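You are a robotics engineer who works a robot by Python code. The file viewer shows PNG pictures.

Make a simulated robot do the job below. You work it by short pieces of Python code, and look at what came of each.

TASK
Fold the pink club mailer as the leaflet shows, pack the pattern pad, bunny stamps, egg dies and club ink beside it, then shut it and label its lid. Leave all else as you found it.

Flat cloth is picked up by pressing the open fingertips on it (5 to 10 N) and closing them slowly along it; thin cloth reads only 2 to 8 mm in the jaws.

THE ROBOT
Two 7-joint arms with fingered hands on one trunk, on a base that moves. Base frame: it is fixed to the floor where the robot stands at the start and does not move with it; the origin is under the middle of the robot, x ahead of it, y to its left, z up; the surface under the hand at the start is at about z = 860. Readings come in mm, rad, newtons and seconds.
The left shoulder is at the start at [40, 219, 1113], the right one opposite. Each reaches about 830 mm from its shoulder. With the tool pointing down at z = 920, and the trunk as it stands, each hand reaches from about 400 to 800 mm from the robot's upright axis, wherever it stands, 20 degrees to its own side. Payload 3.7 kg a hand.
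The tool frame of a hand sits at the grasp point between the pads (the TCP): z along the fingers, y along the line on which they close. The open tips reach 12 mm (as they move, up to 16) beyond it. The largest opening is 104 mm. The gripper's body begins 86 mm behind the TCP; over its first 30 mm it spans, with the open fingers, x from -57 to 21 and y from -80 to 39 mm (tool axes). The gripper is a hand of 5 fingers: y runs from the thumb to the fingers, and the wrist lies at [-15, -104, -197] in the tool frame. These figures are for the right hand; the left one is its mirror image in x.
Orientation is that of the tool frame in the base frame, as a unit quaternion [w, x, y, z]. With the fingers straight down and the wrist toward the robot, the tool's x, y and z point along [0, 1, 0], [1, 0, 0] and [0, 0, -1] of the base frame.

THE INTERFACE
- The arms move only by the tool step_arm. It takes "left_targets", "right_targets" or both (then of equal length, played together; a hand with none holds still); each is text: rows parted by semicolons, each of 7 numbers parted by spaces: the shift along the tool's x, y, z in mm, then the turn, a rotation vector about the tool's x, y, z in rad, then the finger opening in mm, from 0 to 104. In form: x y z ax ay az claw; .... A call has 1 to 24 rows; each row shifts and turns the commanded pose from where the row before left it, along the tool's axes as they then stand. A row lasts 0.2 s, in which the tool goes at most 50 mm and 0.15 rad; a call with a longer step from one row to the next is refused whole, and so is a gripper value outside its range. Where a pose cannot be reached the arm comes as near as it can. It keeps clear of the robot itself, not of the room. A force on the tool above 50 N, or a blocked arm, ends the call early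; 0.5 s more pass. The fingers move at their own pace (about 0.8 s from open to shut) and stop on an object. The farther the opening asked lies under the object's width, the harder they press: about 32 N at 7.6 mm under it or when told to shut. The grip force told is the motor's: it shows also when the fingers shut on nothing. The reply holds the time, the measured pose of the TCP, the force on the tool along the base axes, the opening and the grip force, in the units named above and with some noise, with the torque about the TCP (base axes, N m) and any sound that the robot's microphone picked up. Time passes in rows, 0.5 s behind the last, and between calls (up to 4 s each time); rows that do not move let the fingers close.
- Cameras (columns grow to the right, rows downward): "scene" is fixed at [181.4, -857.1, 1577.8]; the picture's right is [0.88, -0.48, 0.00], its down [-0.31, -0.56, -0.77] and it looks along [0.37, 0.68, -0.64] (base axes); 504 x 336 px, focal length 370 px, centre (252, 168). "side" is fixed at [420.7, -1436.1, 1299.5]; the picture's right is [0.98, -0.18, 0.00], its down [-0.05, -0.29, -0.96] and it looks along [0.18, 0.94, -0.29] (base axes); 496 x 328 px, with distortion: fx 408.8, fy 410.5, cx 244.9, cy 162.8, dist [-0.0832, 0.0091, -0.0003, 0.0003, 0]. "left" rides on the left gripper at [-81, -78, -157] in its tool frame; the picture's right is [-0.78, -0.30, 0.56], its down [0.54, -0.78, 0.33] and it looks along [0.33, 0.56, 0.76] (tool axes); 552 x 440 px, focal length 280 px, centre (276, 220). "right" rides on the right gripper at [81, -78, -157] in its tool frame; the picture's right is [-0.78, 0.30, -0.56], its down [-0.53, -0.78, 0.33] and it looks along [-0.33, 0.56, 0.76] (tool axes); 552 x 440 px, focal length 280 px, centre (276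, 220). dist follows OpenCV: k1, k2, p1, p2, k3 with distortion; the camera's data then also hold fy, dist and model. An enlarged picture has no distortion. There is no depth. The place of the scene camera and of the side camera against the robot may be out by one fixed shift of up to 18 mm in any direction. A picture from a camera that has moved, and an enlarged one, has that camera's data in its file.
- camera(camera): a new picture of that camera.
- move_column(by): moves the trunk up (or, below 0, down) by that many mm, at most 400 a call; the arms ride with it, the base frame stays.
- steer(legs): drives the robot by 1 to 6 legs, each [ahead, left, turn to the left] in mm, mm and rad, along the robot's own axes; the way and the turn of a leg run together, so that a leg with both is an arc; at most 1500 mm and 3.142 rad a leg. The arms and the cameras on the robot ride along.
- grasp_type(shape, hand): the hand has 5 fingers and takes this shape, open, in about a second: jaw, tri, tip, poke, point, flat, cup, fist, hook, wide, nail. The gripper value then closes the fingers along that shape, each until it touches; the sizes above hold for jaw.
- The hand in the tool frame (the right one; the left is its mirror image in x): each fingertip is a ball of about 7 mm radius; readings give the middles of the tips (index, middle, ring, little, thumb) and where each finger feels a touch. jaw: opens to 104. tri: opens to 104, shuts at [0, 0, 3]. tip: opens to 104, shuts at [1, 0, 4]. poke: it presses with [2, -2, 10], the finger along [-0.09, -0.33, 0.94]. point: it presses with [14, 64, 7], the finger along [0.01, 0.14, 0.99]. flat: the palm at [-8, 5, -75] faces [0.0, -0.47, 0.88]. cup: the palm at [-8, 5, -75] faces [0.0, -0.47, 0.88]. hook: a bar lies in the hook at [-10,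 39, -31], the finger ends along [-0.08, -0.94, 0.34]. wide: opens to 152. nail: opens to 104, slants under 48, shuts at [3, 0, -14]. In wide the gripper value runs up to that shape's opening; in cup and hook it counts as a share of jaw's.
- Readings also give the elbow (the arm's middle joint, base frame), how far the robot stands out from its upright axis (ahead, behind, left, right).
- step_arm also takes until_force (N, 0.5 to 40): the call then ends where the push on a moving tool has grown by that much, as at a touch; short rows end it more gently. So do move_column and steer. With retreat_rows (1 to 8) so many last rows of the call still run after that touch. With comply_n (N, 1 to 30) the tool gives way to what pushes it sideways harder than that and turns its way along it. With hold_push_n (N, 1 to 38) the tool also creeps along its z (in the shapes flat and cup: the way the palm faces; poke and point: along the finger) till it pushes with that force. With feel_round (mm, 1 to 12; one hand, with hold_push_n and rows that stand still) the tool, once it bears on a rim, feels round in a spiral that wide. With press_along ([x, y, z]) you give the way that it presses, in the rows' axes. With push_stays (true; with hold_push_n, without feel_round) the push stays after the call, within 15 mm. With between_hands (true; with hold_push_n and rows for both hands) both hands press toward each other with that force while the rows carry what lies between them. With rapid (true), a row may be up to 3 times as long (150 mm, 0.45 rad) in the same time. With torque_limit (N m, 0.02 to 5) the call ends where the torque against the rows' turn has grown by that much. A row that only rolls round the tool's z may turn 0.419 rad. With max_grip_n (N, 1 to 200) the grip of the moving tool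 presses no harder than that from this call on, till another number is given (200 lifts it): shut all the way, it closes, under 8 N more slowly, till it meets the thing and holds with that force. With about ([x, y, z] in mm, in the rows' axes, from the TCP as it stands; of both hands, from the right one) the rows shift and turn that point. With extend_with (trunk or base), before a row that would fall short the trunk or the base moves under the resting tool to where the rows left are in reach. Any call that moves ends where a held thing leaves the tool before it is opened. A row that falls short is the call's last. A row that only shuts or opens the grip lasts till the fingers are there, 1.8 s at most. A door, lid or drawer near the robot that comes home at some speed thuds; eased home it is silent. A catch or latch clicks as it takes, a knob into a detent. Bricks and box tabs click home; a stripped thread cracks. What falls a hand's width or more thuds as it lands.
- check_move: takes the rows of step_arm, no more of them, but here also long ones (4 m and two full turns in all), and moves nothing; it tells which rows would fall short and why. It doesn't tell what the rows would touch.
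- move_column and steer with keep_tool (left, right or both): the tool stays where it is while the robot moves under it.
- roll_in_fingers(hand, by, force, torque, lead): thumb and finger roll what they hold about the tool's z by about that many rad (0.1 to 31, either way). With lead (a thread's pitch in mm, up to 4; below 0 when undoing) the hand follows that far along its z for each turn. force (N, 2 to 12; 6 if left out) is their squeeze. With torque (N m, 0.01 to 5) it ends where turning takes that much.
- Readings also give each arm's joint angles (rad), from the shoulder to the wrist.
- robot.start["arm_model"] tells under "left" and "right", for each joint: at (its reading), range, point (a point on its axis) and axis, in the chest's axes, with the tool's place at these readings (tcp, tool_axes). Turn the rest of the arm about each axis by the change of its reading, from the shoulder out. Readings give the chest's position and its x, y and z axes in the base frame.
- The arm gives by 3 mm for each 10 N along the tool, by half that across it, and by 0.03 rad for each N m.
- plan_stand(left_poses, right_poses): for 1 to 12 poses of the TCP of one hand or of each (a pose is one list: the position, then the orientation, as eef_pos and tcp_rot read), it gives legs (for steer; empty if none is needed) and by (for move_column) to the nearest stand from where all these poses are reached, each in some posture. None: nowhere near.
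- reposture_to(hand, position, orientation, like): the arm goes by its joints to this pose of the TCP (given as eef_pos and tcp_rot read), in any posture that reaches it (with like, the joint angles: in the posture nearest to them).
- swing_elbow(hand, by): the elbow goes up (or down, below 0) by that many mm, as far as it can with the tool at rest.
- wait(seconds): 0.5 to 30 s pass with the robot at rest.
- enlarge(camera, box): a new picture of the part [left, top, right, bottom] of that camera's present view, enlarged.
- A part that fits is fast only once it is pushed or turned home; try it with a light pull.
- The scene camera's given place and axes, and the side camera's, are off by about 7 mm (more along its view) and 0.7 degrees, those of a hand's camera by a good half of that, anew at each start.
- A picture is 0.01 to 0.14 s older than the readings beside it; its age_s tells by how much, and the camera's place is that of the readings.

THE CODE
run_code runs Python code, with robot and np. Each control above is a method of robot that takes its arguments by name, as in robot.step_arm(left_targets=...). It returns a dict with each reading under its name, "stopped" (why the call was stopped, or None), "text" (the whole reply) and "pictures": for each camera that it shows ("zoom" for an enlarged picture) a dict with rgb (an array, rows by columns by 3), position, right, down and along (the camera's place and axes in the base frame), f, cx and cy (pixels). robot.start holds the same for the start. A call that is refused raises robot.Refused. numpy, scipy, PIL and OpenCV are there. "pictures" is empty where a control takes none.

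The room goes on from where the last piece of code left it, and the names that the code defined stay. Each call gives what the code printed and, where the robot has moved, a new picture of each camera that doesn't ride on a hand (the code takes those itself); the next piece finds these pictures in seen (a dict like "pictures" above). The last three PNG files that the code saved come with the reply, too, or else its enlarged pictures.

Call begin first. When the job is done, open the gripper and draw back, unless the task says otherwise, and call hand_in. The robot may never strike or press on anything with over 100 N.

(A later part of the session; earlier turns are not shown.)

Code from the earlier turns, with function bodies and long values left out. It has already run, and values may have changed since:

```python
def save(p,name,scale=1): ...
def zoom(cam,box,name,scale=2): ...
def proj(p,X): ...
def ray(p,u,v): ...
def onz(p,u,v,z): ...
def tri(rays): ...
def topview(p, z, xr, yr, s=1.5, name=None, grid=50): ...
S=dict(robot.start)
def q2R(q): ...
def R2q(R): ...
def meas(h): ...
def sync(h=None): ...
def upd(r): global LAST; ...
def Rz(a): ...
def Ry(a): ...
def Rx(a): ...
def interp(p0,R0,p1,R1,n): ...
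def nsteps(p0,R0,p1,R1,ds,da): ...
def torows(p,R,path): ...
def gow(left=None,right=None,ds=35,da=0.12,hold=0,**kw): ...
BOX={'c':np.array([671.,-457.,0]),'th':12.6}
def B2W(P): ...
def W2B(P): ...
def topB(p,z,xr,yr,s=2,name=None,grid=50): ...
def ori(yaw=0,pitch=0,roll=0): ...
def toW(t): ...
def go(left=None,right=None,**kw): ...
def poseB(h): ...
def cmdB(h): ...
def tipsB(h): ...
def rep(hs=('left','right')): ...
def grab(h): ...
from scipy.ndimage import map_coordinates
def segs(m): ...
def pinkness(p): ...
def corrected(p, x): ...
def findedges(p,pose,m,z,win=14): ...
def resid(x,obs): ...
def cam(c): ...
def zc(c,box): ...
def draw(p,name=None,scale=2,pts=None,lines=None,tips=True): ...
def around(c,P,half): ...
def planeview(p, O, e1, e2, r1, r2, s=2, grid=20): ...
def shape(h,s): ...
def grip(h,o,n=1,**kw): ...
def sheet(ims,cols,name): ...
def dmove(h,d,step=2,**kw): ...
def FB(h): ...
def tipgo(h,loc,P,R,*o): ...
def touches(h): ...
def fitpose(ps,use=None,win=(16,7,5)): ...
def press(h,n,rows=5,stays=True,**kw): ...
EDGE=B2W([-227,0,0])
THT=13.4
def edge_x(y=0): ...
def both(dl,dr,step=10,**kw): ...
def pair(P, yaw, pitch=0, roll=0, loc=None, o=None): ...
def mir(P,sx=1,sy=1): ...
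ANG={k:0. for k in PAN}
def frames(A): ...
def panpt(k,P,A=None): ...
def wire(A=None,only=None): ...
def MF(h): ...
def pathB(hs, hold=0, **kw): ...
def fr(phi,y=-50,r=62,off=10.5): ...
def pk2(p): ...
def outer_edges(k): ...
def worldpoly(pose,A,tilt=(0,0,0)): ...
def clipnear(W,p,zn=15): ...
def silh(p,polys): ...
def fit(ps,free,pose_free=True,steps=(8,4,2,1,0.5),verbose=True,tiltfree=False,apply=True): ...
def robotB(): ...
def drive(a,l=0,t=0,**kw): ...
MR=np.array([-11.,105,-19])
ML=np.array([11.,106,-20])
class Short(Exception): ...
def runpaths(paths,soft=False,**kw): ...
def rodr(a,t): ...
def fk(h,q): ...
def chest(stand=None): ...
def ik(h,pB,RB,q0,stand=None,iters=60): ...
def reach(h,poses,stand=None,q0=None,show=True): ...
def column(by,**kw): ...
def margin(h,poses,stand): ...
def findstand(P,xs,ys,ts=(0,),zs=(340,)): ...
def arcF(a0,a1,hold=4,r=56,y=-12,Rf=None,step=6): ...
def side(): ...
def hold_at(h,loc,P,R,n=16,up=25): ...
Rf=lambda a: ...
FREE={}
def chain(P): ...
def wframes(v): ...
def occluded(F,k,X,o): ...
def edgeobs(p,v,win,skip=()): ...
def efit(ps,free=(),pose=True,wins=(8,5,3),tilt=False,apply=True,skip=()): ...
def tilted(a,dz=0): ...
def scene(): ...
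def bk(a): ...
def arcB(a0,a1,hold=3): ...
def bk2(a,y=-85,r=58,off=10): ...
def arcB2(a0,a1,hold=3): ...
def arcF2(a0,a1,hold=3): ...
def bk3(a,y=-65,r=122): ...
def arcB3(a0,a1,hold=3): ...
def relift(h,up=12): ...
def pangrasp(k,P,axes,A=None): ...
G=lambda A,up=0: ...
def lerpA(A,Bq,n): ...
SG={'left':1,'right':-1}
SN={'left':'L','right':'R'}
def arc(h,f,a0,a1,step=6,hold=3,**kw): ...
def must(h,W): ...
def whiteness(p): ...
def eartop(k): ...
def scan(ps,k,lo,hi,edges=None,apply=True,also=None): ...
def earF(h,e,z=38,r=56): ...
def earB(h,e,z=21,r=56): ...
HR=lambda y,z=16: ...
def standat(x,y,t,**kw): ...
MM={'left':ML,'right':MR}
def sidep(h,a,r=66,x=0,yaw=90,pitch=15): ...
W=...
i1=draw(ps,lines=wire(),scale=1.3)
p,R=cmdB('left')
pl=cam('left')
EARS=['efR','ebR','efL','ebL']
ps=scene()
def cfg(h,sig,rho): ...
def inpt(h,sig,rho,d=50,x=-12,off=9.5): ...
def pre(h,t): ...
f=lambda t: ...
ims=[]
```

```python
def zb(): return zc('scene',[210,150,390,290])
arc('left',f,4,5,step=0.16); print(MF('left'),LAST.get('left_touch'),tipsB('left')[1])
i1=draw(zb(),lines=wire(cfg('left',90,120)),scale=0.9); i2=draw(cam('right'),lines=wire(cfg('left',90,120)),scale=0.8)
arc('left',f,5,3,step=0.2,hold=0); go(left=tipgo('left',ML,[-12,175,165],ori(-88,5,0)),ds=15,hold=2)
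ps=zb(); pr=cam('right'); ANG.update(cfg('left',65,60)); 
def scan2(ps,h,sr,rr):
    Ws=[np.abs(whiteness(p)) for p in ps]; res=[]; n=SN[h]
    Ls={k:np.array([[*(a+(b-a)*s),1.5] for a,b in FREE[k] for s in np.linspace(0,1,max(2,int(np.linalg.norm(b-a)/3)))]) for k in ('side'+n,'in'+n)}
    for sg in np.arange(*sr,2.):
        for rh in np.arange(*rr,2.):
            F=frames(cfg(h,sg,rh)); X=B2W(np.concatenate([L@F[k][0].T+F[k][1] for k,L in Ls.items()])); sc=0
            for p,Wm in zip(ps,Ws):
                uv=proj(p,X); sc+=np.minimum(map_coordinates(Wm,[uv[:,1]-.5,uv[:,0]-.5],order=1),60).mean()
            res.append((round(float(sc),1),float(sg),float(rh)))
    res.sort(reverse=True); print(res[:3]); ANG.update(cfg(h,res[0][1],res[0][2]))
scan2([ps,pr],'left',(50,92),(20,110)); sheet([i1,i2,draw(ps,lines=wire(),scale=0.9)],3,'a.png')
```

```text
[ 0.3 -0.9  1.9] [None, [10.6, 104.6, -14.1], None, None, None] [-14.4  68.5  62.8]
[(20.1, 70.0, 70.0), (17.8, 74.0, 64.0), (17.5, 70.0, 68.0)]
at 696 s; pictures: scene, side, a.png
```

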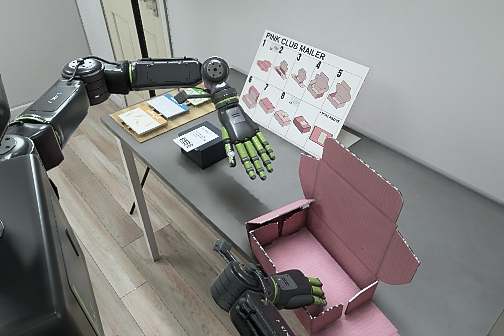

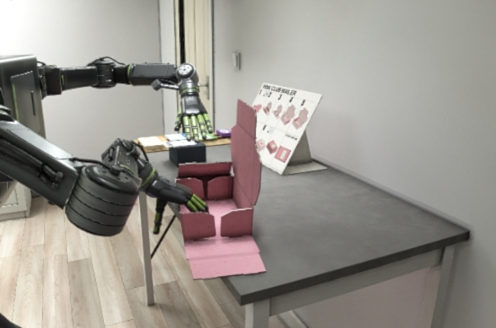

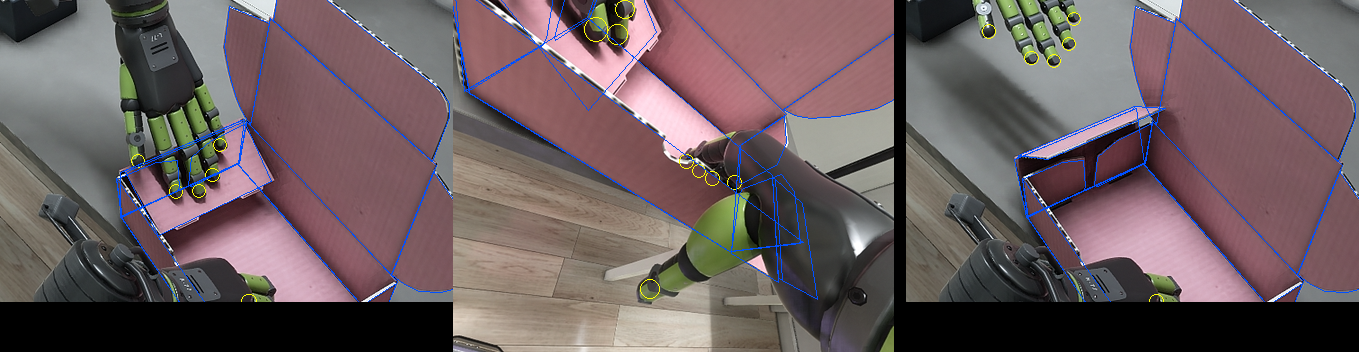

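```python
def roll(h,sig,rho,d=50,zt=None,x=-12,extra=0,maxp=50):
    s=SG[h]; F=inpt(h,sig,rho,d,x); zt=zt if zt is not None else np.interp(rho,[60,90,120,150,180],[53,54,47,36,27])
    T=np.array([x,s*(120.5+9.5),zt]); du=-s*(F[1]-T[1]); dz=F[2]-T[2]; L=np.hypot(du,dz); p=np.degrees(np.arctan2(dz,du))
    if p>maxp or sig<90: p=maxp; L=max(L,80) if sig>=90 else 82; T=F-L*np.array([0,-s*np.cos(np.radians(p)),np.sin(np.radians(p))])
    R=ori(-s*90,p,0)
    return ((F+T)/2-R@np.array([0,0,3.5]),R,float(np.clip(L-14-extra,0,104)))
def rl(h,t):  # t: rho, with the side wall coming up between 50 and 64
    return roll(h,float(np.interp(t,[50,64],[64,90])),t)
shape('left','jaw'); grip('left',68)
W=[rl('left',t) for t in (50,57,64,90,120,150,178)]
for w in W: print(w[0],round(w[2]))
must('left',W); w=W[0]
go(left=(w[0]+[0,25,40],w[1])); go(left=w,ds=12); print(LAST.get('left_touch'))
f=lambda t: rl('left',t); ims=[]
for a0,a1,st in ((50,64,2),(64,110,5),(110,150,5)):
    arc('left',f,a0,a1,step=st,max_grip_n=20); print(a1,MF('left'),LAST.get('left_touch'),S['left_gripper_width'],S['left_grasp_force'])
    ims.append(draw(zb(),lines=wire(cfg('left',90,a1)),scale=0.9))
sheet(ims,3,'a.png')
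```

```text
[-12.  170.6  94.8] 68
[-12.  136.8  93.3] 68
[-12.  105.9  84.7] 65
[-12.   99.8  74.9] 59
[-12.   99.5  58. ] 51
[-12. 106.  41.] 35
[-12.  116.5  30.5] 13
None
64 [-0.   0.9  0.8] [None, None, None, None, [0.6, -36.3, 8.7]] 66.9 0.0
110 [ 0.2 -0.3  1.4] [None, [12.0, 34.3, 12.0], None, None, None] 54.8 0.1
150 [-0.1  1.7  3.9] [[-6.0, 17.7, 5.6], [10.9, 17.6, 5.7], None, None, [-0.6, -15.9, 2.5]] 33.6 2.8
at 710 s; pictures: scene, side, a.png
```

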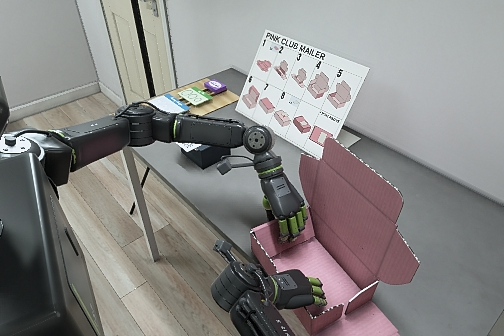

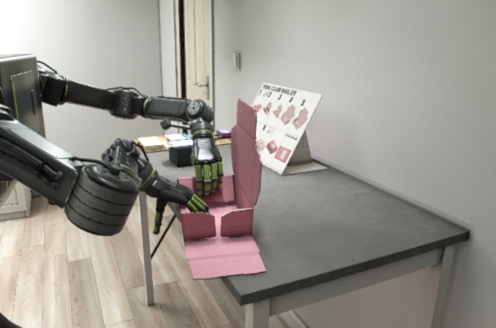

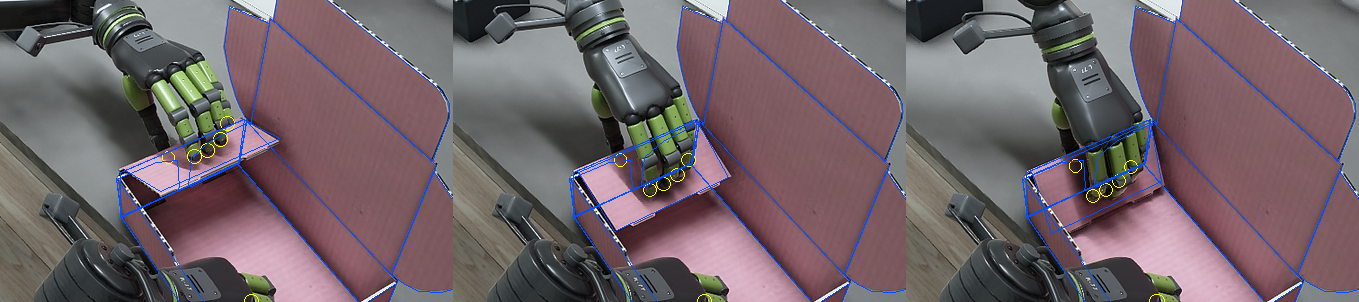

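```python
ims=[]
for a0,a1,st in ((150,168,3),(168,180,2)):
    arc('left',f,a0,a1,step=st,max_grip_n=20); rep('left')
    ims.append(draw(zc('scene',[240,185,330,255]),lines=wire(cfg('left',90,a1),only=['inL','floor']),scale=1.3,tips=False))
sheet(ims,2,'a.png')
```

```text
left tcp [-12.3 112.   38.9] err [-0.3 -0.4  5.3] ang 0.4 F [0.7 0.7 8.1] w 24.4 g 15.6
  >> left_mean force: [0.63, 0.91, 8.54] | left_touch: [[-5.8, 12.9, 5.2], [10.2, 12.5, 4.3], [26.6, 11.6, 1.8], -, [0.4, -10.2, 2.0]] | right_mean force: [-3.78, -0.92, 15.27] | right_still pressing with: 16 | right_touch: [-, [-9.4, 62.9, 11.6], -, -, -]
left tcp [-13.3 113.   37.7] err [-1.3 -4.4  7.7] ang 0.8 F [ 1.5 -3.8 15. ] w 21.8 g 20.3
  >> left_mean force: [1.1, -3.6, 14.08] | left_touch: [[-5.6, 13.0, 4.5], [12.4, 13.8, 6.1], [26.8, 12.6, 0.8], -, [0.1, -9.0, 1.1]] | right_mean force: [-2.52, -0.27, 15.3] | right_still pressing with: 16 | right_touch: [-, [-9.7, 63.4, 11.5], -, -, -]
at 714 s; pictures: scene, side, a.png
```

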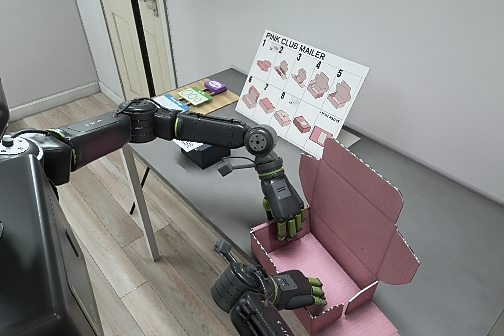

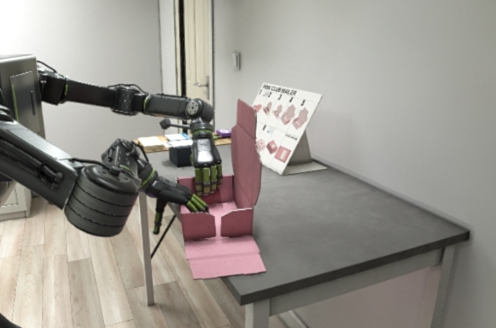

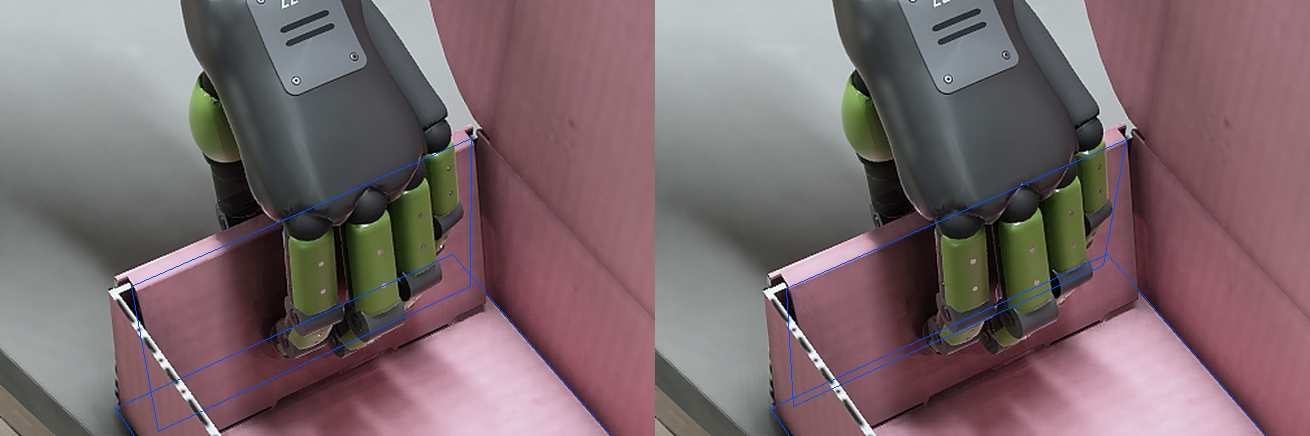

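```python
def zl(): return zc('scene',[240,185,330,255])
p,R=cmdB('left'); go(left=(p+[0,-2,8],R),ds=2,hold=3); rep('left')
grip('left',0,4,max_grip_n=32); rep('left')
draw(zl(),'a.png',scale=1.3,tips=False)
```

```text
left tcp [-13.2 113.5  40.2] err [-1.2 -1.9  2.2] ang 0.2 F [ 0.6 -2.7  1.6] w 21.1 g 19.7
  >> left_mean force: [0.9, -2.6, 1.09] | left_touch: [[-5.3, 13.2, 5.3], [11.4, 13.7, 5.7], [27.2, 12.7, 1.5], -, [-0.1, -9.2, 1.5]] | right_mean force: [-3.46, -0.37, 16.68] | right_still pressing with: 16 | right_touch: [-, [-9.7, 61.4, 11.0], -, -, -]
left tcp [-14.1 115.3  38.4] err [-2.1 -0.   0.4] ang 0.4 F [ 1.1 -0.1  1.7] w 16.7 g 32.0
  >> left_mean force: [0.91, -1.27, 1.88] | left_touch: [[-6.4, 10.3, 4.0], [9.8, 9.5, 3.6], [27.5, 8.6, -1.1], -, [-0.2, -6.5, 1.4]] | right_mean force: [-3.08, -0.92, 16.14] | right_still pressing with: 16 | right_touch: [-, [-10.7, 61.8, 11.1], -, -, -]
at 717 s; pictures: scene, side, a.png
```

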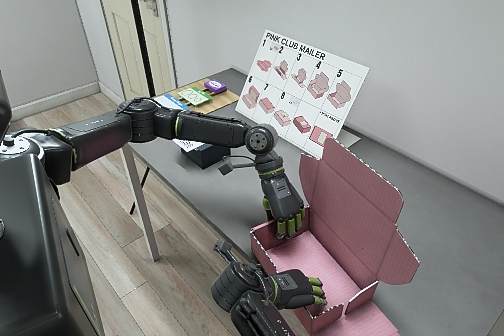

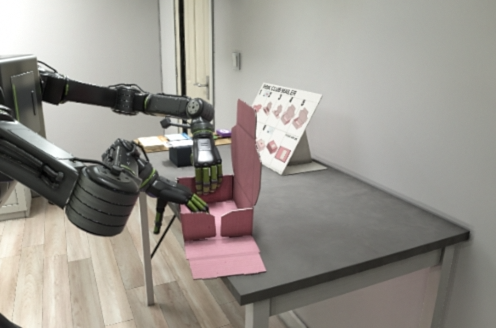

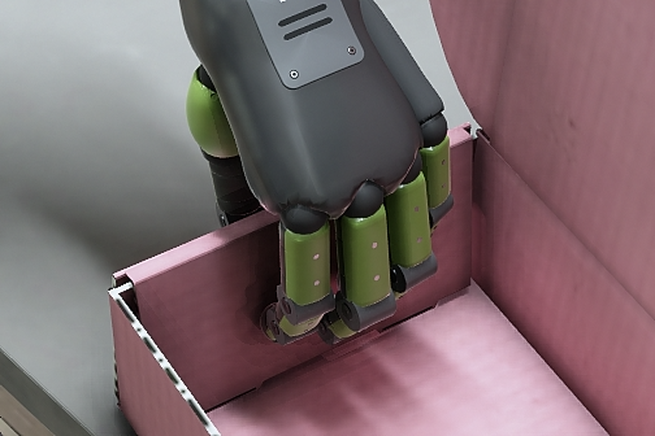

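```python
p,R=cmdB('left')
for a in (5,10,15):
    go(left=(p,Rx(-a)@R,0),da=0.03,hold=3); rep('left')
    if S['left_gripper_width']<11: break
draw(zl(),'a.png',scale=1.3,tips=False)
```

```text
left tcp [-14.1 118.1  37.5] err [-2.1  2.8 -0.5] ang 0.6 F [-0.3  4.6  3.4] w 10.9 g 32.0
  >> left_mean force: [0.32, 4.22, 3.2] | left_touch: [[-4.1, 5.9, 2.8], [10.5, 5.4, 3.2], [28.2, 5.8, -2.1], [42.3, 7.0, -13.5], [-0.2, -2.6, 0.4]] | right_mean force: [-3.32, -2.37, 16.3] | right_still pressing with: 16 | right_touch: [-, [-10.6, 61.9, 11.5], -, -, -]
at 719 s; pictures: scene, side, a.png
```

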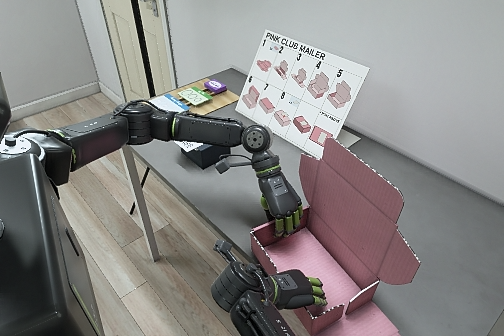

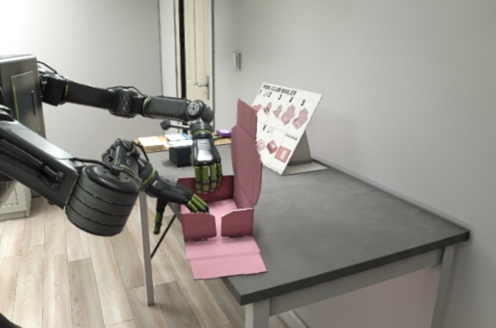

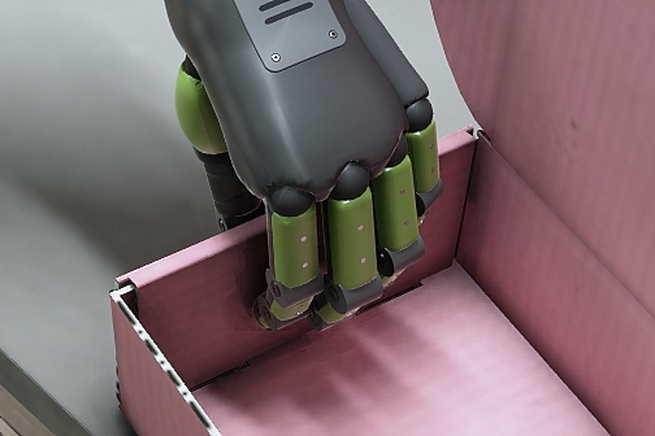

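```python
i1=draw(zc('scene',[258,218,312,254]),scale=1.3,tips=False)
go(left=(p+[0,2,0],R,0),da=0.03,ds=1,hold=3); rep('left')
go(left=(p+[0,2,-4],Rx(5)@R,0),da=0.03,ds=1,hold=3); rep('left')
sheet([i1,draw(zc('scene',[258,218,312,254]),scale=1.3,tips=False)],2,'a.png'); print([k for k in LAST if 'sound' in k or 'hear' in k])
```

```text
left tcp [-13.7 118.   37.8] err [-1.7  0.7 -0.2] ang 0.2 F [3.3 0.9 2.1] w 10.2 g 32.6
  >> left_mean force: [1.62, 1.02, 2.43] | left_touch: [[-6.6, 5.8, 3.5], [9.1, 6.3, 2.5], [26.5, 6.2, -1.6], [41.7, 4.5, -13.0], [-0.6, -4.4, 1.6]] | right_mean force: [-3.64, -1.98, 16.72] | right_still pressing with: 16 | right_touch: [-, [-10.3, 61.7, 10.5], -, -, -]
left tcp [-13.  117.   38.3] err [-1.  -0.4  4.3] ang 0.3 F [3.4 1.1 8. ] w 10.2 g 32.0
  >> left_mean force: [1.44, 1.95, 7.4] | left_touch: [[-6.1, 6.0, 2.8], [9.5, 6.4, 3.6], [28.1, 5.7, -2.0], -, [1.0, -4.6, 1.6]] | right_mean force: [-2.87, -1.96, 16.65] | right_still pressing with: 16 | right_touch: [-, [-10.3, 62.3, 11.0], -, -, -]
[]
at 722 s; pictures: scene, side, a.png
```

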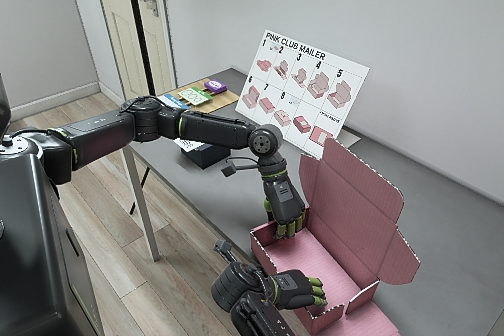

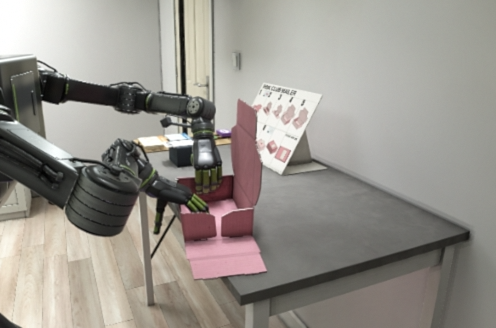

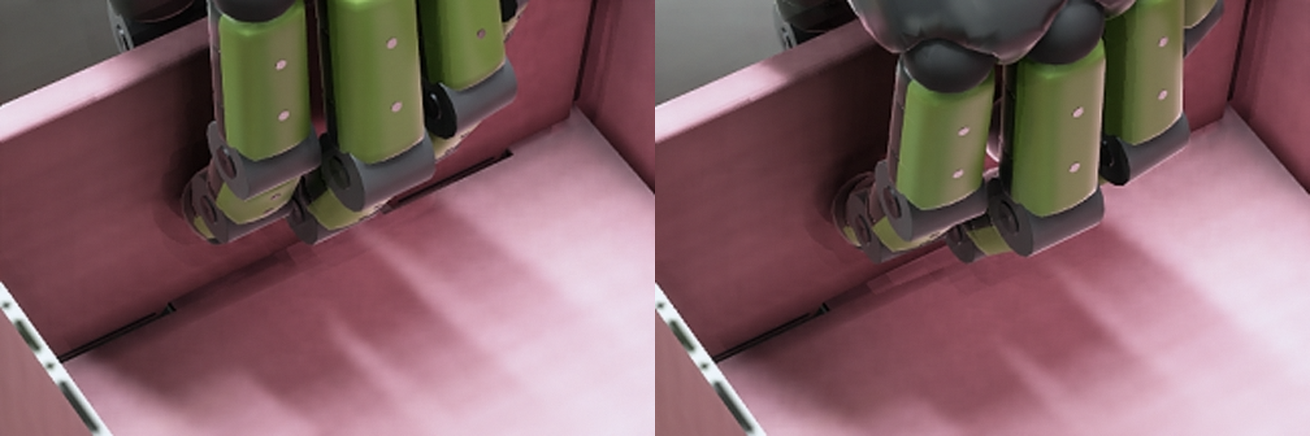

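```python
def upd(r):
    global LAST
    LAST=r
    for k,v in r.items():
        if k!='pictures': S[k]=v
    for l in r['text'].split('\n'):
        if any(w in l.lower() for w in ('sound','click','thud','hear','micro','crack')): print('SOUND:',l)
    return r
go(left=(p+[0,2,0],R,0),da=0.03,ds=1,hold=1)
for o in (13,18,26,40):
    grip('left',o,3); print(o,S['left_gripper_width'],S['left_grasp_force'],LAST.get('left_touch'))
    if o>=18 and LAST.get('left_touch') and any(LAST['left_touch']): break
sheet([draw(zl(),scale=1.3,tips=False),draw(zc('scene',[258,218,312,254]),scale=1.3,tips=False)],2,'a.png')
```

```text
SOUND: heard: click, click
13 14.5 0.0 [[-6.1, 5.1, 2.5], None, None, None, [-0.8, -5.0, 1.6]]
18 18.4 0.1 [None, None, [28.1, 5.0, -1.5], None, None]
at 725 s; pictures: scene, side, a.png
```

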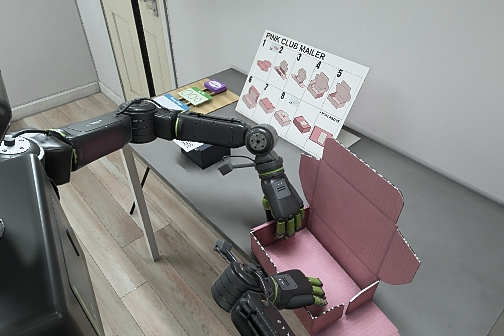

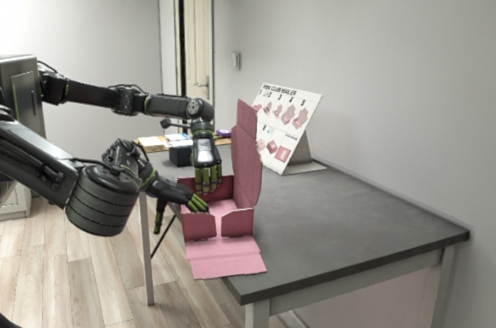

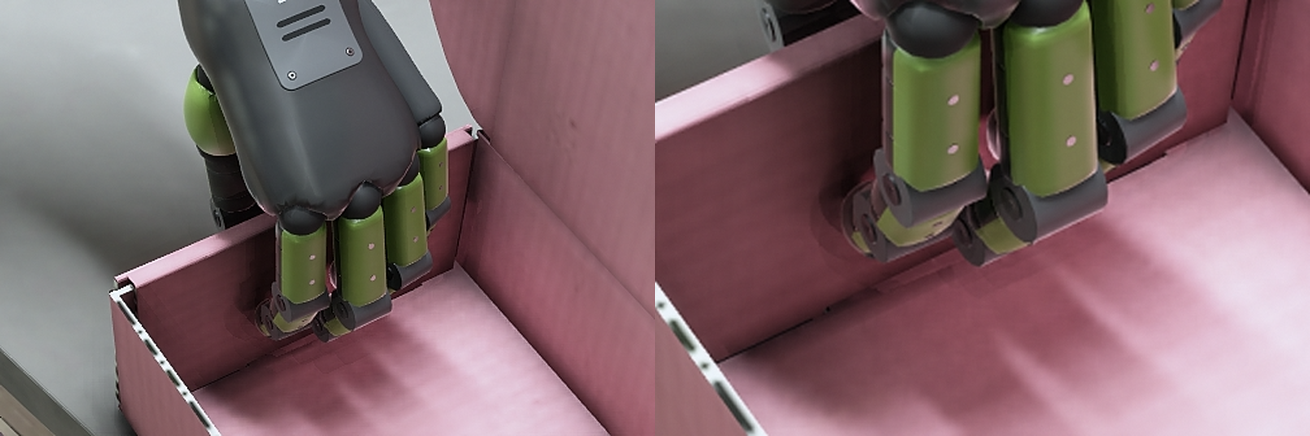

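```python
grip('left',44,2); dmove('left',[0,0,90],step=15); go(left=([-40,200,150],ori(-60,0,0)))
relift('right',110); go(right=([-70,-170,140],ori(25,0,0)))
ANG.update(cfg('left',90,180)); ANG.update(efL=90,ebL=90)
ps=scene(); pl=cam('left'); pr=cam('right'); efit([ps,pr,pl],['back','front','lid','dustL','dustR'],skip=EARS+['inL','sideL'],wins=(6,4,3))
for k in ('efR','ebR'): scan([pl,ps],k,70,120,eartop(k))
print(edge_x(-190),edge_x(0)); sheet([draw(ps,lines=wire(),scale=1.3),draw(pr,lines=wire(),scale=1.2)],2,'a.png')
```

```text
efit {'x': 522.6, 'y': -476.5, 'th': 1.7, 'back': 87.8, 'front': 86.5, 'lid': 0.1, 'dustL': 0.5, 'dustR': 2.0} n 233 {'back': 0, 'front': 45, 'lid': 0, 'dustL': 29, 'dustR': 46} med 0.46
scan efR [(86.0, 35.6), (87.0, 34.5), (85.0, 33.5)] median 18.6
scan ebR [(86.0, 69.6), (87.0, 69.3), (85.0, 68.7)] median 25.3
-27.55946052970403 -67.07139013530585
at 735 s; pictures: scene, side, a.png
```

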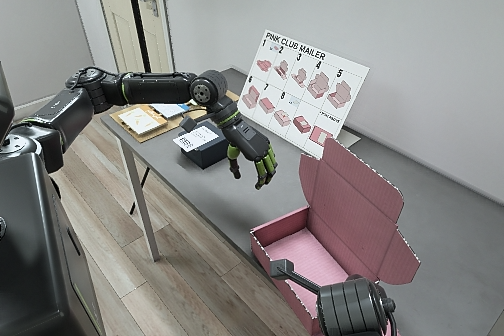

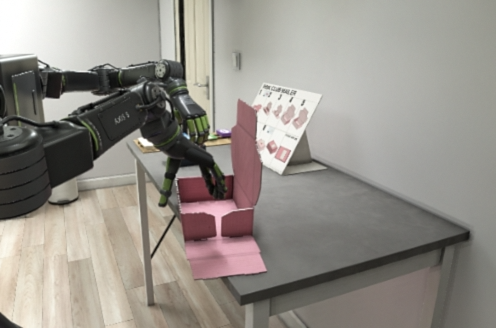

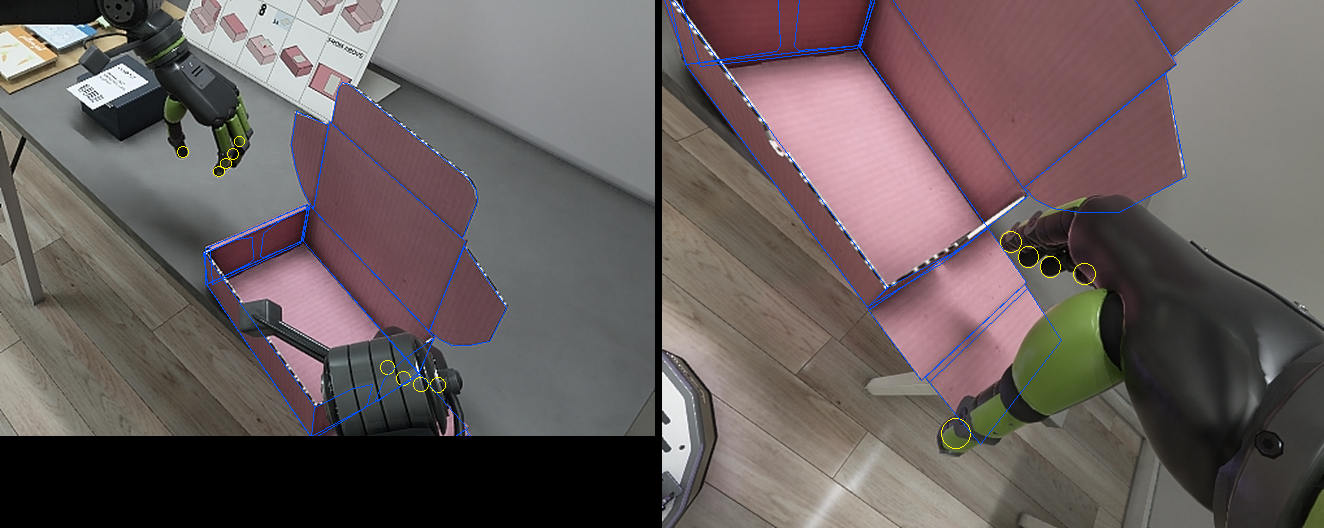

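```python
shape('right','flat'); grip('left',104)
HLf=lambda y,z=16: ([-81,y,z],ori(0,4,0))
Re=ori(85,12,0)
W1=[tipgo('right',MR,[-5,-170,110],ori(70,10,0)),tipgo('right',MR,[0,-150,28],Re),tipgo('right',MR,[0,-98,28],Re),tipgo('right',MR,[0,-155,30],Re)]
W2=[tipgo('right',MR,[-70,-200,60],ori(45,10,0)),tipgo('right',MR,[-105,-190,30],ori(30,15,0)),tipgo('right',MR,[-105,-190,-22],ori(30,15,0)),tipgo('right',MR,[-52,-187,-26],ori(30,15,0))]
fs=lambda a: sidep('right',a,np.interp(a,[0,90],[66,62]),-52,np.interp(a,[0,20,65],[30,32,78]))
print(robotB())
findstand({'left':[HLf(45,120),HLf(45)],'right':W1+W2+[fs(a) for a in (20,45,65,88)]+[pre('right',t) for t in (0,2,5)]+[rl('right',t) for t in (50,90,178)]},(-505,-530,-555),(-50,0,40),(0,8),(336,))
```

```text
[-504.     5.    -0.3]
[(np.float64(0.26), -555, 0, 0, 336), (np.float64(0.25), -530, 40, 8, 336), (np.float64(0.25), -555, 0, 8, 336), (np.float64(0.21), -505, 40, 8, 336), (np.float64(0.21), -555, -50, 0, 336), (np.float64(0.17), -505, 0, 0, 336)]
at 742 s; pictures: scene, side
```

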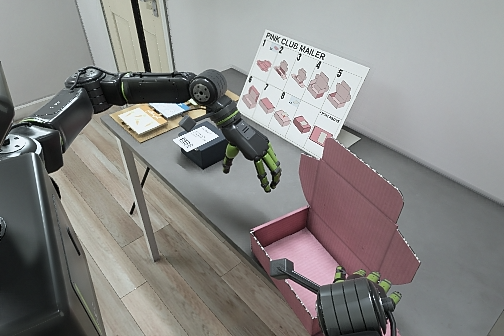

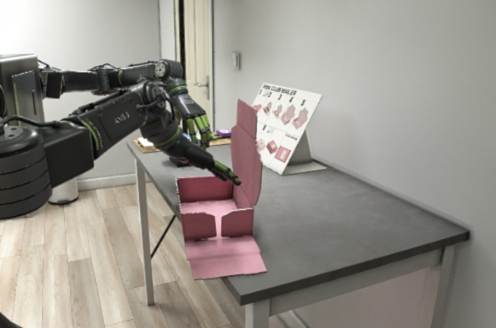

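```python
standat(-537,5,2,keep_tool='both')
go(left=HLf(45,125)); go(left=HLf(45),ds=20,hold=1); press('left',16); rep('left')
for t,ds in zip(W1,(30,20,8,15)): go(right=t,ds=ds,hold=1)
pr=cam('right'); ps=scene()
for k in ('efR','ebR'): scan([pr,ps],k,70,120,eartop(k))
for t,ds in zip(W2,(25,20,20,10)): go(right=t,ds=ds)
print(LAST.get('right_touch'))
for a0,a1 in ((-12,30),(30,60),(60,84)):
    arc('right',fs,a0,a1,step=4); print(a1,MF('right'),LAST.get('right_touch'))
ps=scene(); efit([ps],['back'],skip=EARS+['inL','sideL','inR','sideR'],wins=(10,6,3)); scan([ps],'sideR',60,100,also='inR'); draw(ps,'a.png',lines=wire(),scale=1.3)
```

```text
robot [-543.     7.2    2.2]
left tcp [-81.   46.2   6.3] err [0. 0. 0.] ang 0.0 F [-5.3  2.1 16.2] w 96.2 g 0.0
  >> left_mean force: [-2.57, 0.86, 9.29] | left_still pressing with: 16 | left_touch: [-, [8.7, 61.6, 11.1], -, -, -] | right_mean force: [-0.07, 0.08, 0.06]
scan efR [(86.0, 48.8), (87.0, 48.1), (85.0, 46.3)] median 21.6
scan ebR [(99.0, 112.3), (98.0, 111.8), (97.0, 107.7)] median 38.0
None
30 [-0.4 -1.  -1.7] [[13.2, 97.5, -28.3], [-7.6, 89.6, -45.7], None, None, None]
60 [-0.2 -1.5 -1.2] [None, [-6.7, 112.7, -17.1], None, None, None]
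84 [-0.6 -1.5 -0.6] [None, [-6.5, 115.1, -20.7], None, None, None]
efit {'x': 525.5, 'y': -477.6, 'th': 2.1, 'back': 87.8} n 90 {'back': 0} med 0.20
scan sideR [(87.0, 27.5), (88.0, 20.2), (86.0, 13.0)] median 4.6
at 778 s; pictures: scene, side, a.png
```

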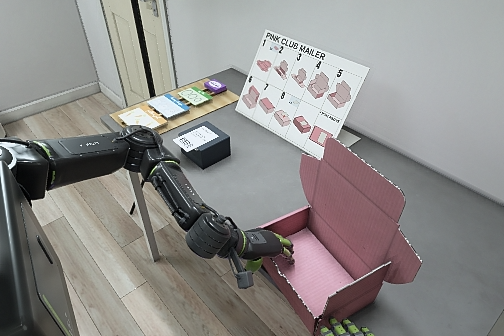

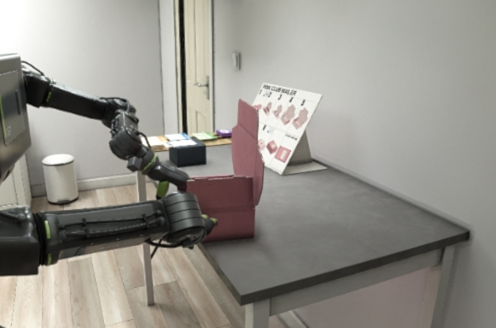

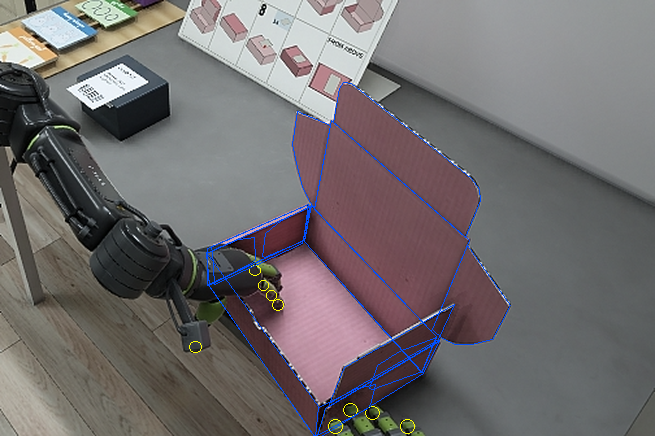

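```python
arc('right',fs,84,44,step=6,hold=0); go(right=tipgo('right',MR,[-30,-235,45],ori(80,14,0)),ds=20)
pl=cam('left'); ps=scene(); efit([ps],['back'],skip=EARS+['inL','sideL','inR','sideR'],wins=(6,3)); scan([ps,pl],'sideR',40,90,also='inR')
for k in ('efR','ebR'): scan([pl],k,70,120,eartop(k))
i0=draw(pl,lines=wire(),scale=0.8)
f=lambda t: pre('right',t); go(right=f(0),ds=20); ims=[i0]
def zr(): return zc('scene',[270,210,440,336])
for a0,a1 in ((0,2),(2,4),(4,5)):
    arc('right',f,a0,a1,step=0.16); print(a1,MF('right'),LAST.get('right_touch'))
ims.append(draw(zr(),lines=wire(cfg('right',90,120)),scale=0.9))
arc('right',f,5,3,step=0.2,hold=0); go(right=tipgo('right',MR,[-12,-175,165],ori(88,5,0)),ds=15,hold=2)
ps=zr(); pl=cam('left'); efit([scene()],['back'],skip=EARS+['inL','sideL','inR','sideR'],wins=(6,3)); scan2([ps,pl],'right',(50,92),(20,110)); ims.append(draw(ps,lines=wire(),scale=0.9)); sheet(ims,3,'a.png')
```

```text
efit {'x': 525.6, 'y': -477.7, 'th': 2.1, 'back': 87.8} n 90 {'back': 0} med 0.21
scan sideR [(81.0, 16.7), (59.0, 14.7), (82.0, 12.3)] median 1.7
scan efR [(117.0, 1.6), (118.0, 1.5), (119.0, 1.5)] median 0.0
scan ebR [(119.0, 0.2), (109.0, 0.1), (115.0, 0.1)] median 0.0
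2 [-0.2 -1.5  0.2] [None, [-7.0, 115.3, -20.0], None, None, None]
4 [0.5 0.4 1.9] [None, [-11.6, 107.2, -14.0], None, None, None]
5 [0.2 0.8 2.2] [None, [-11.6, 104.3, -13.8], None, None, None]
efit {'x': 525.5, 'y': -477.6, 'th': 2.1, 'back': 88.0} n 89 {'back': 0} med 0.21
[(23.0, 68.0, 70.0), (21.2, 68.0, 72.0), (17.2, 68.0, 68.0)]
at 800 s; pictures: scene, side, a.png
```

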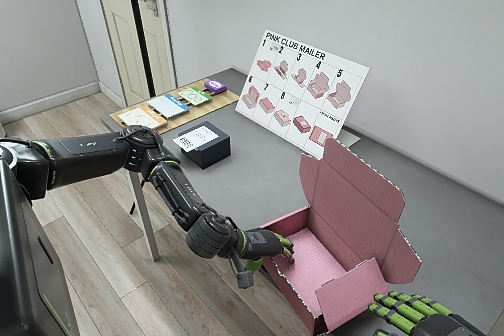

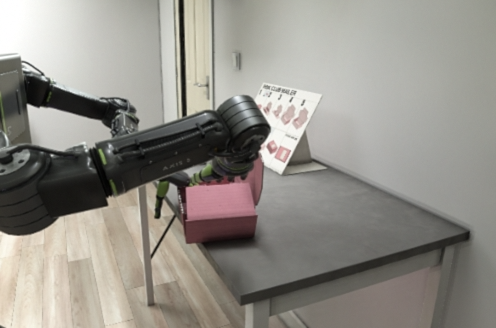

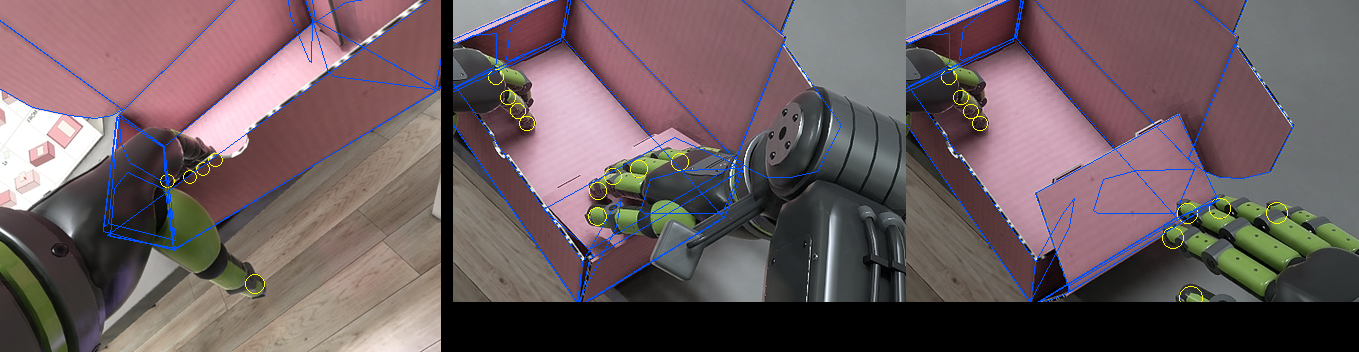

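```python
ANG.update(efR=90,ebR=90)
shape('right','jaw'); grip('right',68)
def rl(h,t): return roll(h,float(np.interp(t,[50,64],[64,90])),t,d=float(np.interp(t,[64,110],[50,54])))
w=rl('right',50); go(right=(w[0]+[0,-25,40],w[1])); go(right=w,ds=12); print(LAST.get('right_touch'))
f=lambda t: rl('right',t)
for a0,a1,st in ((50,64,2),(64,120,5),(120,145,4),(145,158,3)):
    arc('right',f,a0,a1,step=st,max_grip_n=20); print(a1,MF('right'),LAST.get('right_touch'),S['right_gripper_width'],S['right_grasp_force'],poseB('right')[0])
draw(cam('left'),'a.png',lines=wire(cfg('right',90,158)),scale=1.3)
```

```text
None
64 [ 0.5 -0.6 -0.1] [None, None, None, None, [-0.3, -35.9, 7.8]] 64.8 0.1 [ -13.  -106.7   85.3]
120 [ 0.  -2.2  1.7] [None, [-11.1, 30.3, 11.6], None, None, [-0.4, -25.0, 3.2]] 47.0 1.8 [-11.3 -99.6  60.4]
145 [-0.2 -1.2  3.3] [[6.2, 21.0, 7.6], [-11.0, 21.0, 8.2], None, None, [0.2, -20.9, 2.5]] 35.4 1.5 [ -11.8 -103.8   44.7]
158 [ 0.4 -2.   1.7] [[6.2, 15.3, 6.1], None, None, None, [-0.2, -13.9, 2.7]] 27.9 2.4 [ -12.1 -109.2   36.8]
at 817 s; pictures: scene, side, a.png
```

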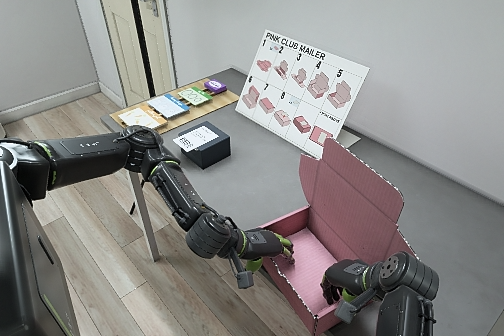

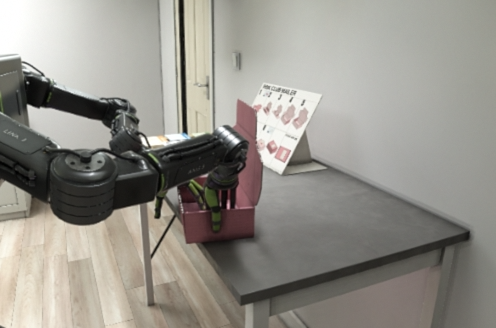

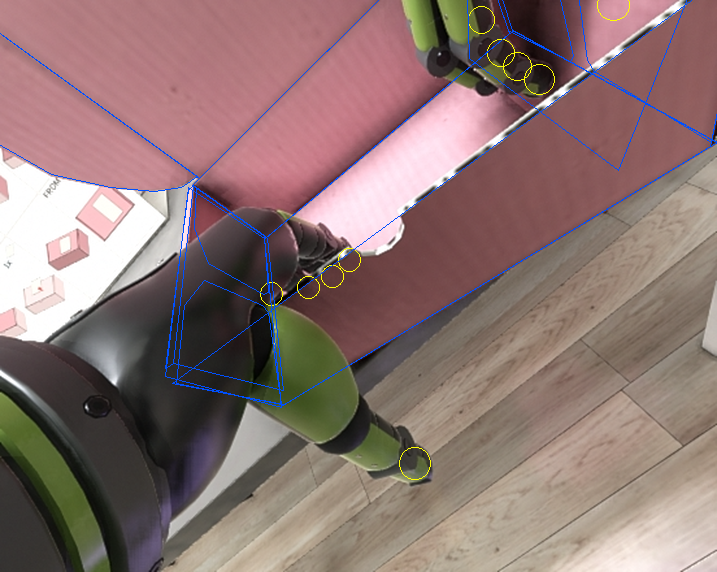

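```python
p,R=cmdB('right'); p=np.array([-12,-113.,p[2]+1.5]); R=ori(90,-1,0)
go(right=(p,R,0),ds=1,da=0.03,hold=3,max_grip_n=32); rep('right')
for a in (0,5,10):
    if S['right_gripper_width']<11.5: break
    yy=-(121.8-S['right_gripper_width']/2)-0.5; p[1]=yy
    go(right=(p,Rx(a+4)@R,0),da=0.03,ds=1,hold=3); print(a,S['right_gripper_width'],MF('right'))
p[1]=-117.3
go(right=(p,R,0),da=0.03,ds=1,hold=2); print(S['right_gripper_width'],MF('right'))
go(right=(p+[0,0,-3],Rx(-4)@R,0),da=0.03,ds=1,hold=2); print(S['right_gripper_width'],MF('right'))
go(right=(p,R,0),da=0.03,ds=1,hold=1)
for o in (13,18):
    grip('right',o,3); print(o,S['right_gripper_width'],S['right_grasp_force'],LAST.get('right_touch'))
```

```text
right tcp [ -13.1 -116.7   36.4] err [-1.1 -3.7 -0.7] ang 0.2 F [ 0.3 -6.3  0.4] w 18.7 g 31.6
  >> left_mean force: [0.47, 0.97, 16.62] | left_still pressing with: 16 | left_touch: [-, [10.2, 62.3, 12.1], -, -, -] | right_mean force: [0.42, -4.86, 0.08] | right_touch: [[4.9, 8.7, 3.5], [-10.4, 8.6, 1.8], [-26.9, 7.9, -0.7], -, [-0.5, -7.2, 1.4]]
0 10.1 [-1.2 -5.2  0. ]
10.1 [-1.   1.3  0.1]
10.7 [0.6 0.7 2.8]
SOUND: heard: click, click
13 12.6 2.2 [[5.9, 5.3, 3.5], None, [-28.4, 6.6, 0.0], None, [-0.3, -3.6, 1.7]]
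18 15.1 0.1 None
at 831 s; pictures: scene, side
```

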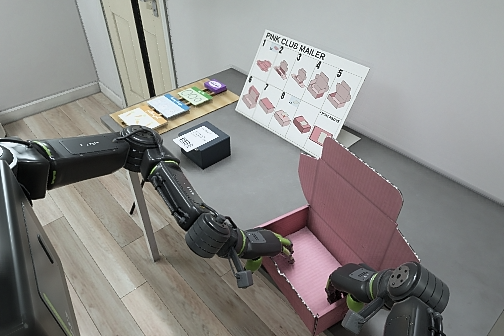

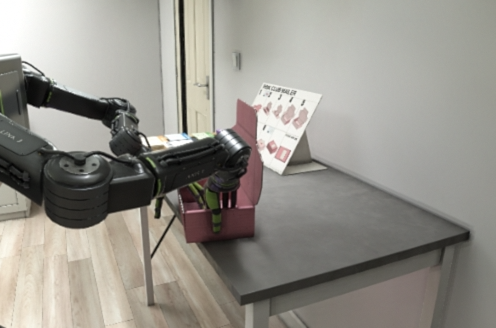

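```python
ANG.update(cfg('right',90,180))
relift('left',110); go(left=([-70,170,140],ori(-25,0,0)))
grip('right',0,3,max_grip_n=16)
n=Rz(THT)[:,0]; cnew=BOX['c']+n*(105-(BOX['c']-EDGE*[1,1,0])@n); pb,Rb0=cmdB('right')
old=dict(BOX); BOX['c']=cnew; BOX['th']=THT
go(right=(pb,Rb0),ds=6,da=0.03,hold=1); rep('right')
grip('right',44,2); dmove('right',[0,0,95],step=15); go(right=([-70,-190,150],ori(30,0,0)))
ps=scene(); pl=cam('left'); pr=cam('right'); IN=EARS+['inL','sideL','inR','sideR']
efit([ps,pl,pr],['back','front','lid','dustL','dustR','tuck'],skip=IN,wins=(10,6,4,3)); print(edge_x())
sheet([draw(pl,tips=False,scale=1.2),draw(pr,tips=False,scale=1.2)],2,'a.png')
```

```text
right tcp [ -13.4 -116.8   38.3] err [-1.4  0.5  1.2] ang 0.2 F [-0.6 -0.6 -0.3] w 3.5 g 15.6
  >> right_touch: [[6.8, 5.0, 5.1], [-10.1, 3.3, 3.3], [-27.6, 1.2, 0.8], [-42.6, 0.0, -11.8], [0.1, -5.4, 3.0]]
efit {'x': 567.4, 'y': -467.6, 'th': 7.6, 'back': 84.1, 'front': 90.4, 'lid': 4.1, 'dustL': 2.0, 'dustR': 2.6, 'tuck': 1.2} n 179 {'back': 0, 'front': 61, 'lid': 0, 'dustL': 38, 'dustR': 28, 'tuck': 43} med 0.31
-111.80927621287478
at 848 s; pictures: scene, side, a.png
```

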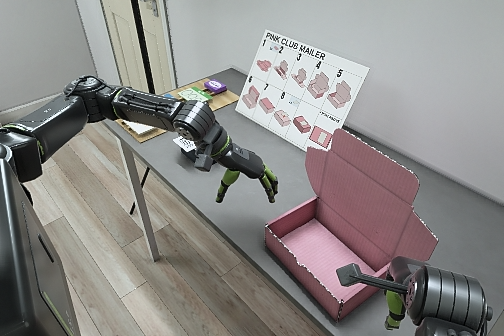

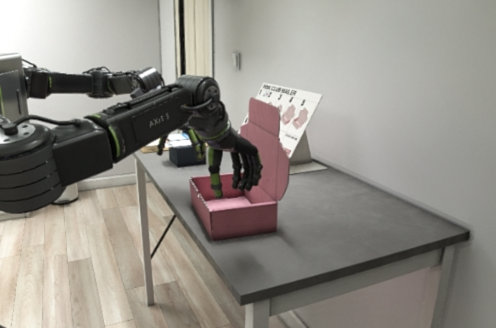

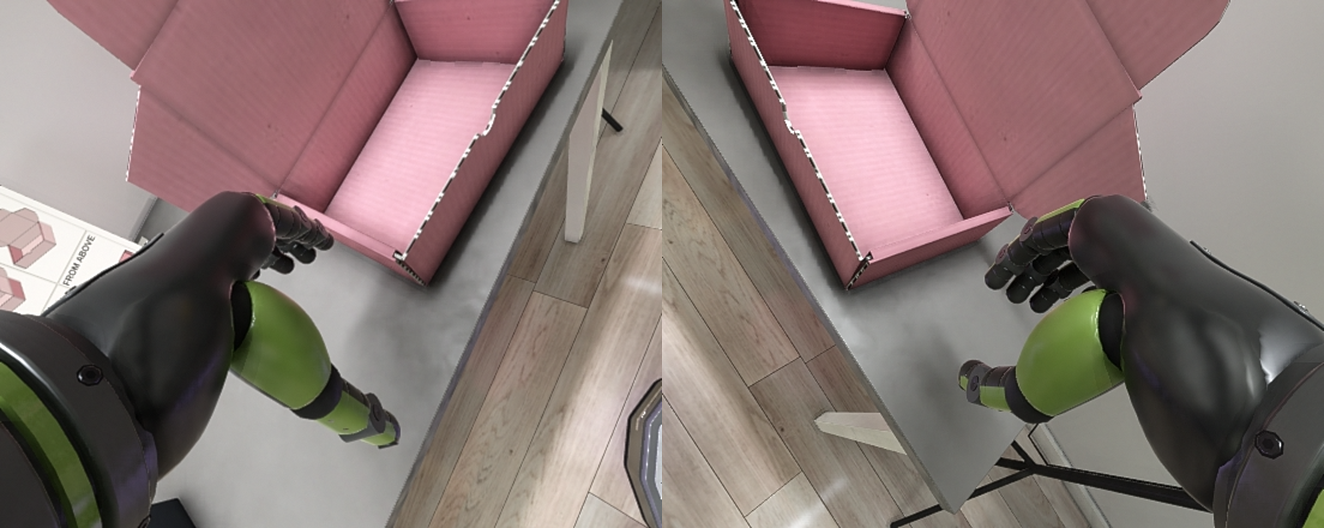

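```python
FR={'box':dict(BOX),'table':{'c':np.zeros(3),'th':THT}}; CUR='box'
def frame(n):
    global CUR
    FR[CUR]=dict(BOX); BOX.update(FR[n]); CUR=n
frame('table'); print(robotB(),edge_x(),W2B(FR['box']['c']))
frame('box')
drive(-110)
x0,y0,t0_=robotB()
def rel(P,R):
    x,y,t=robotB(); return (Rz(t)@np.array(P,float)+[x,y,0],Rz(t)@R)
go(left=rel([470,200,200],ori(-15,0,0)),right=rel([470,-200,200],ori(15,0,0)))
frame('table'); print(robotB())
pS1=zc('scene',[110,70,245,170]); pS2=zc('scene',[165,110,245,175])
standat(-150,130,0)
go(left=([430,330,190],ori(-20,0,0)),right=([430,20,200],ori(20,0,0)))
gl=cam('left'); gr=cam('right')
sheet([draw(gl,tips=False,scale=1.2),draw(gr,tips=False,scale=1.2)],2,'a.png')
topB(pS1,28,(320,860),(-120,340),1.8,'b.png')
```

```text
[-132.2 -467.1   -9.7] 332.2962927800633 [ 443.5 -586.4 -860. ]
robot [-693.3   66.8   -3.9]
[-239.3 -450.1   -9.7]
robot [-153.7  126.5    0.4]
at 860 s; pictures: scene, side, a.png, b.png
```

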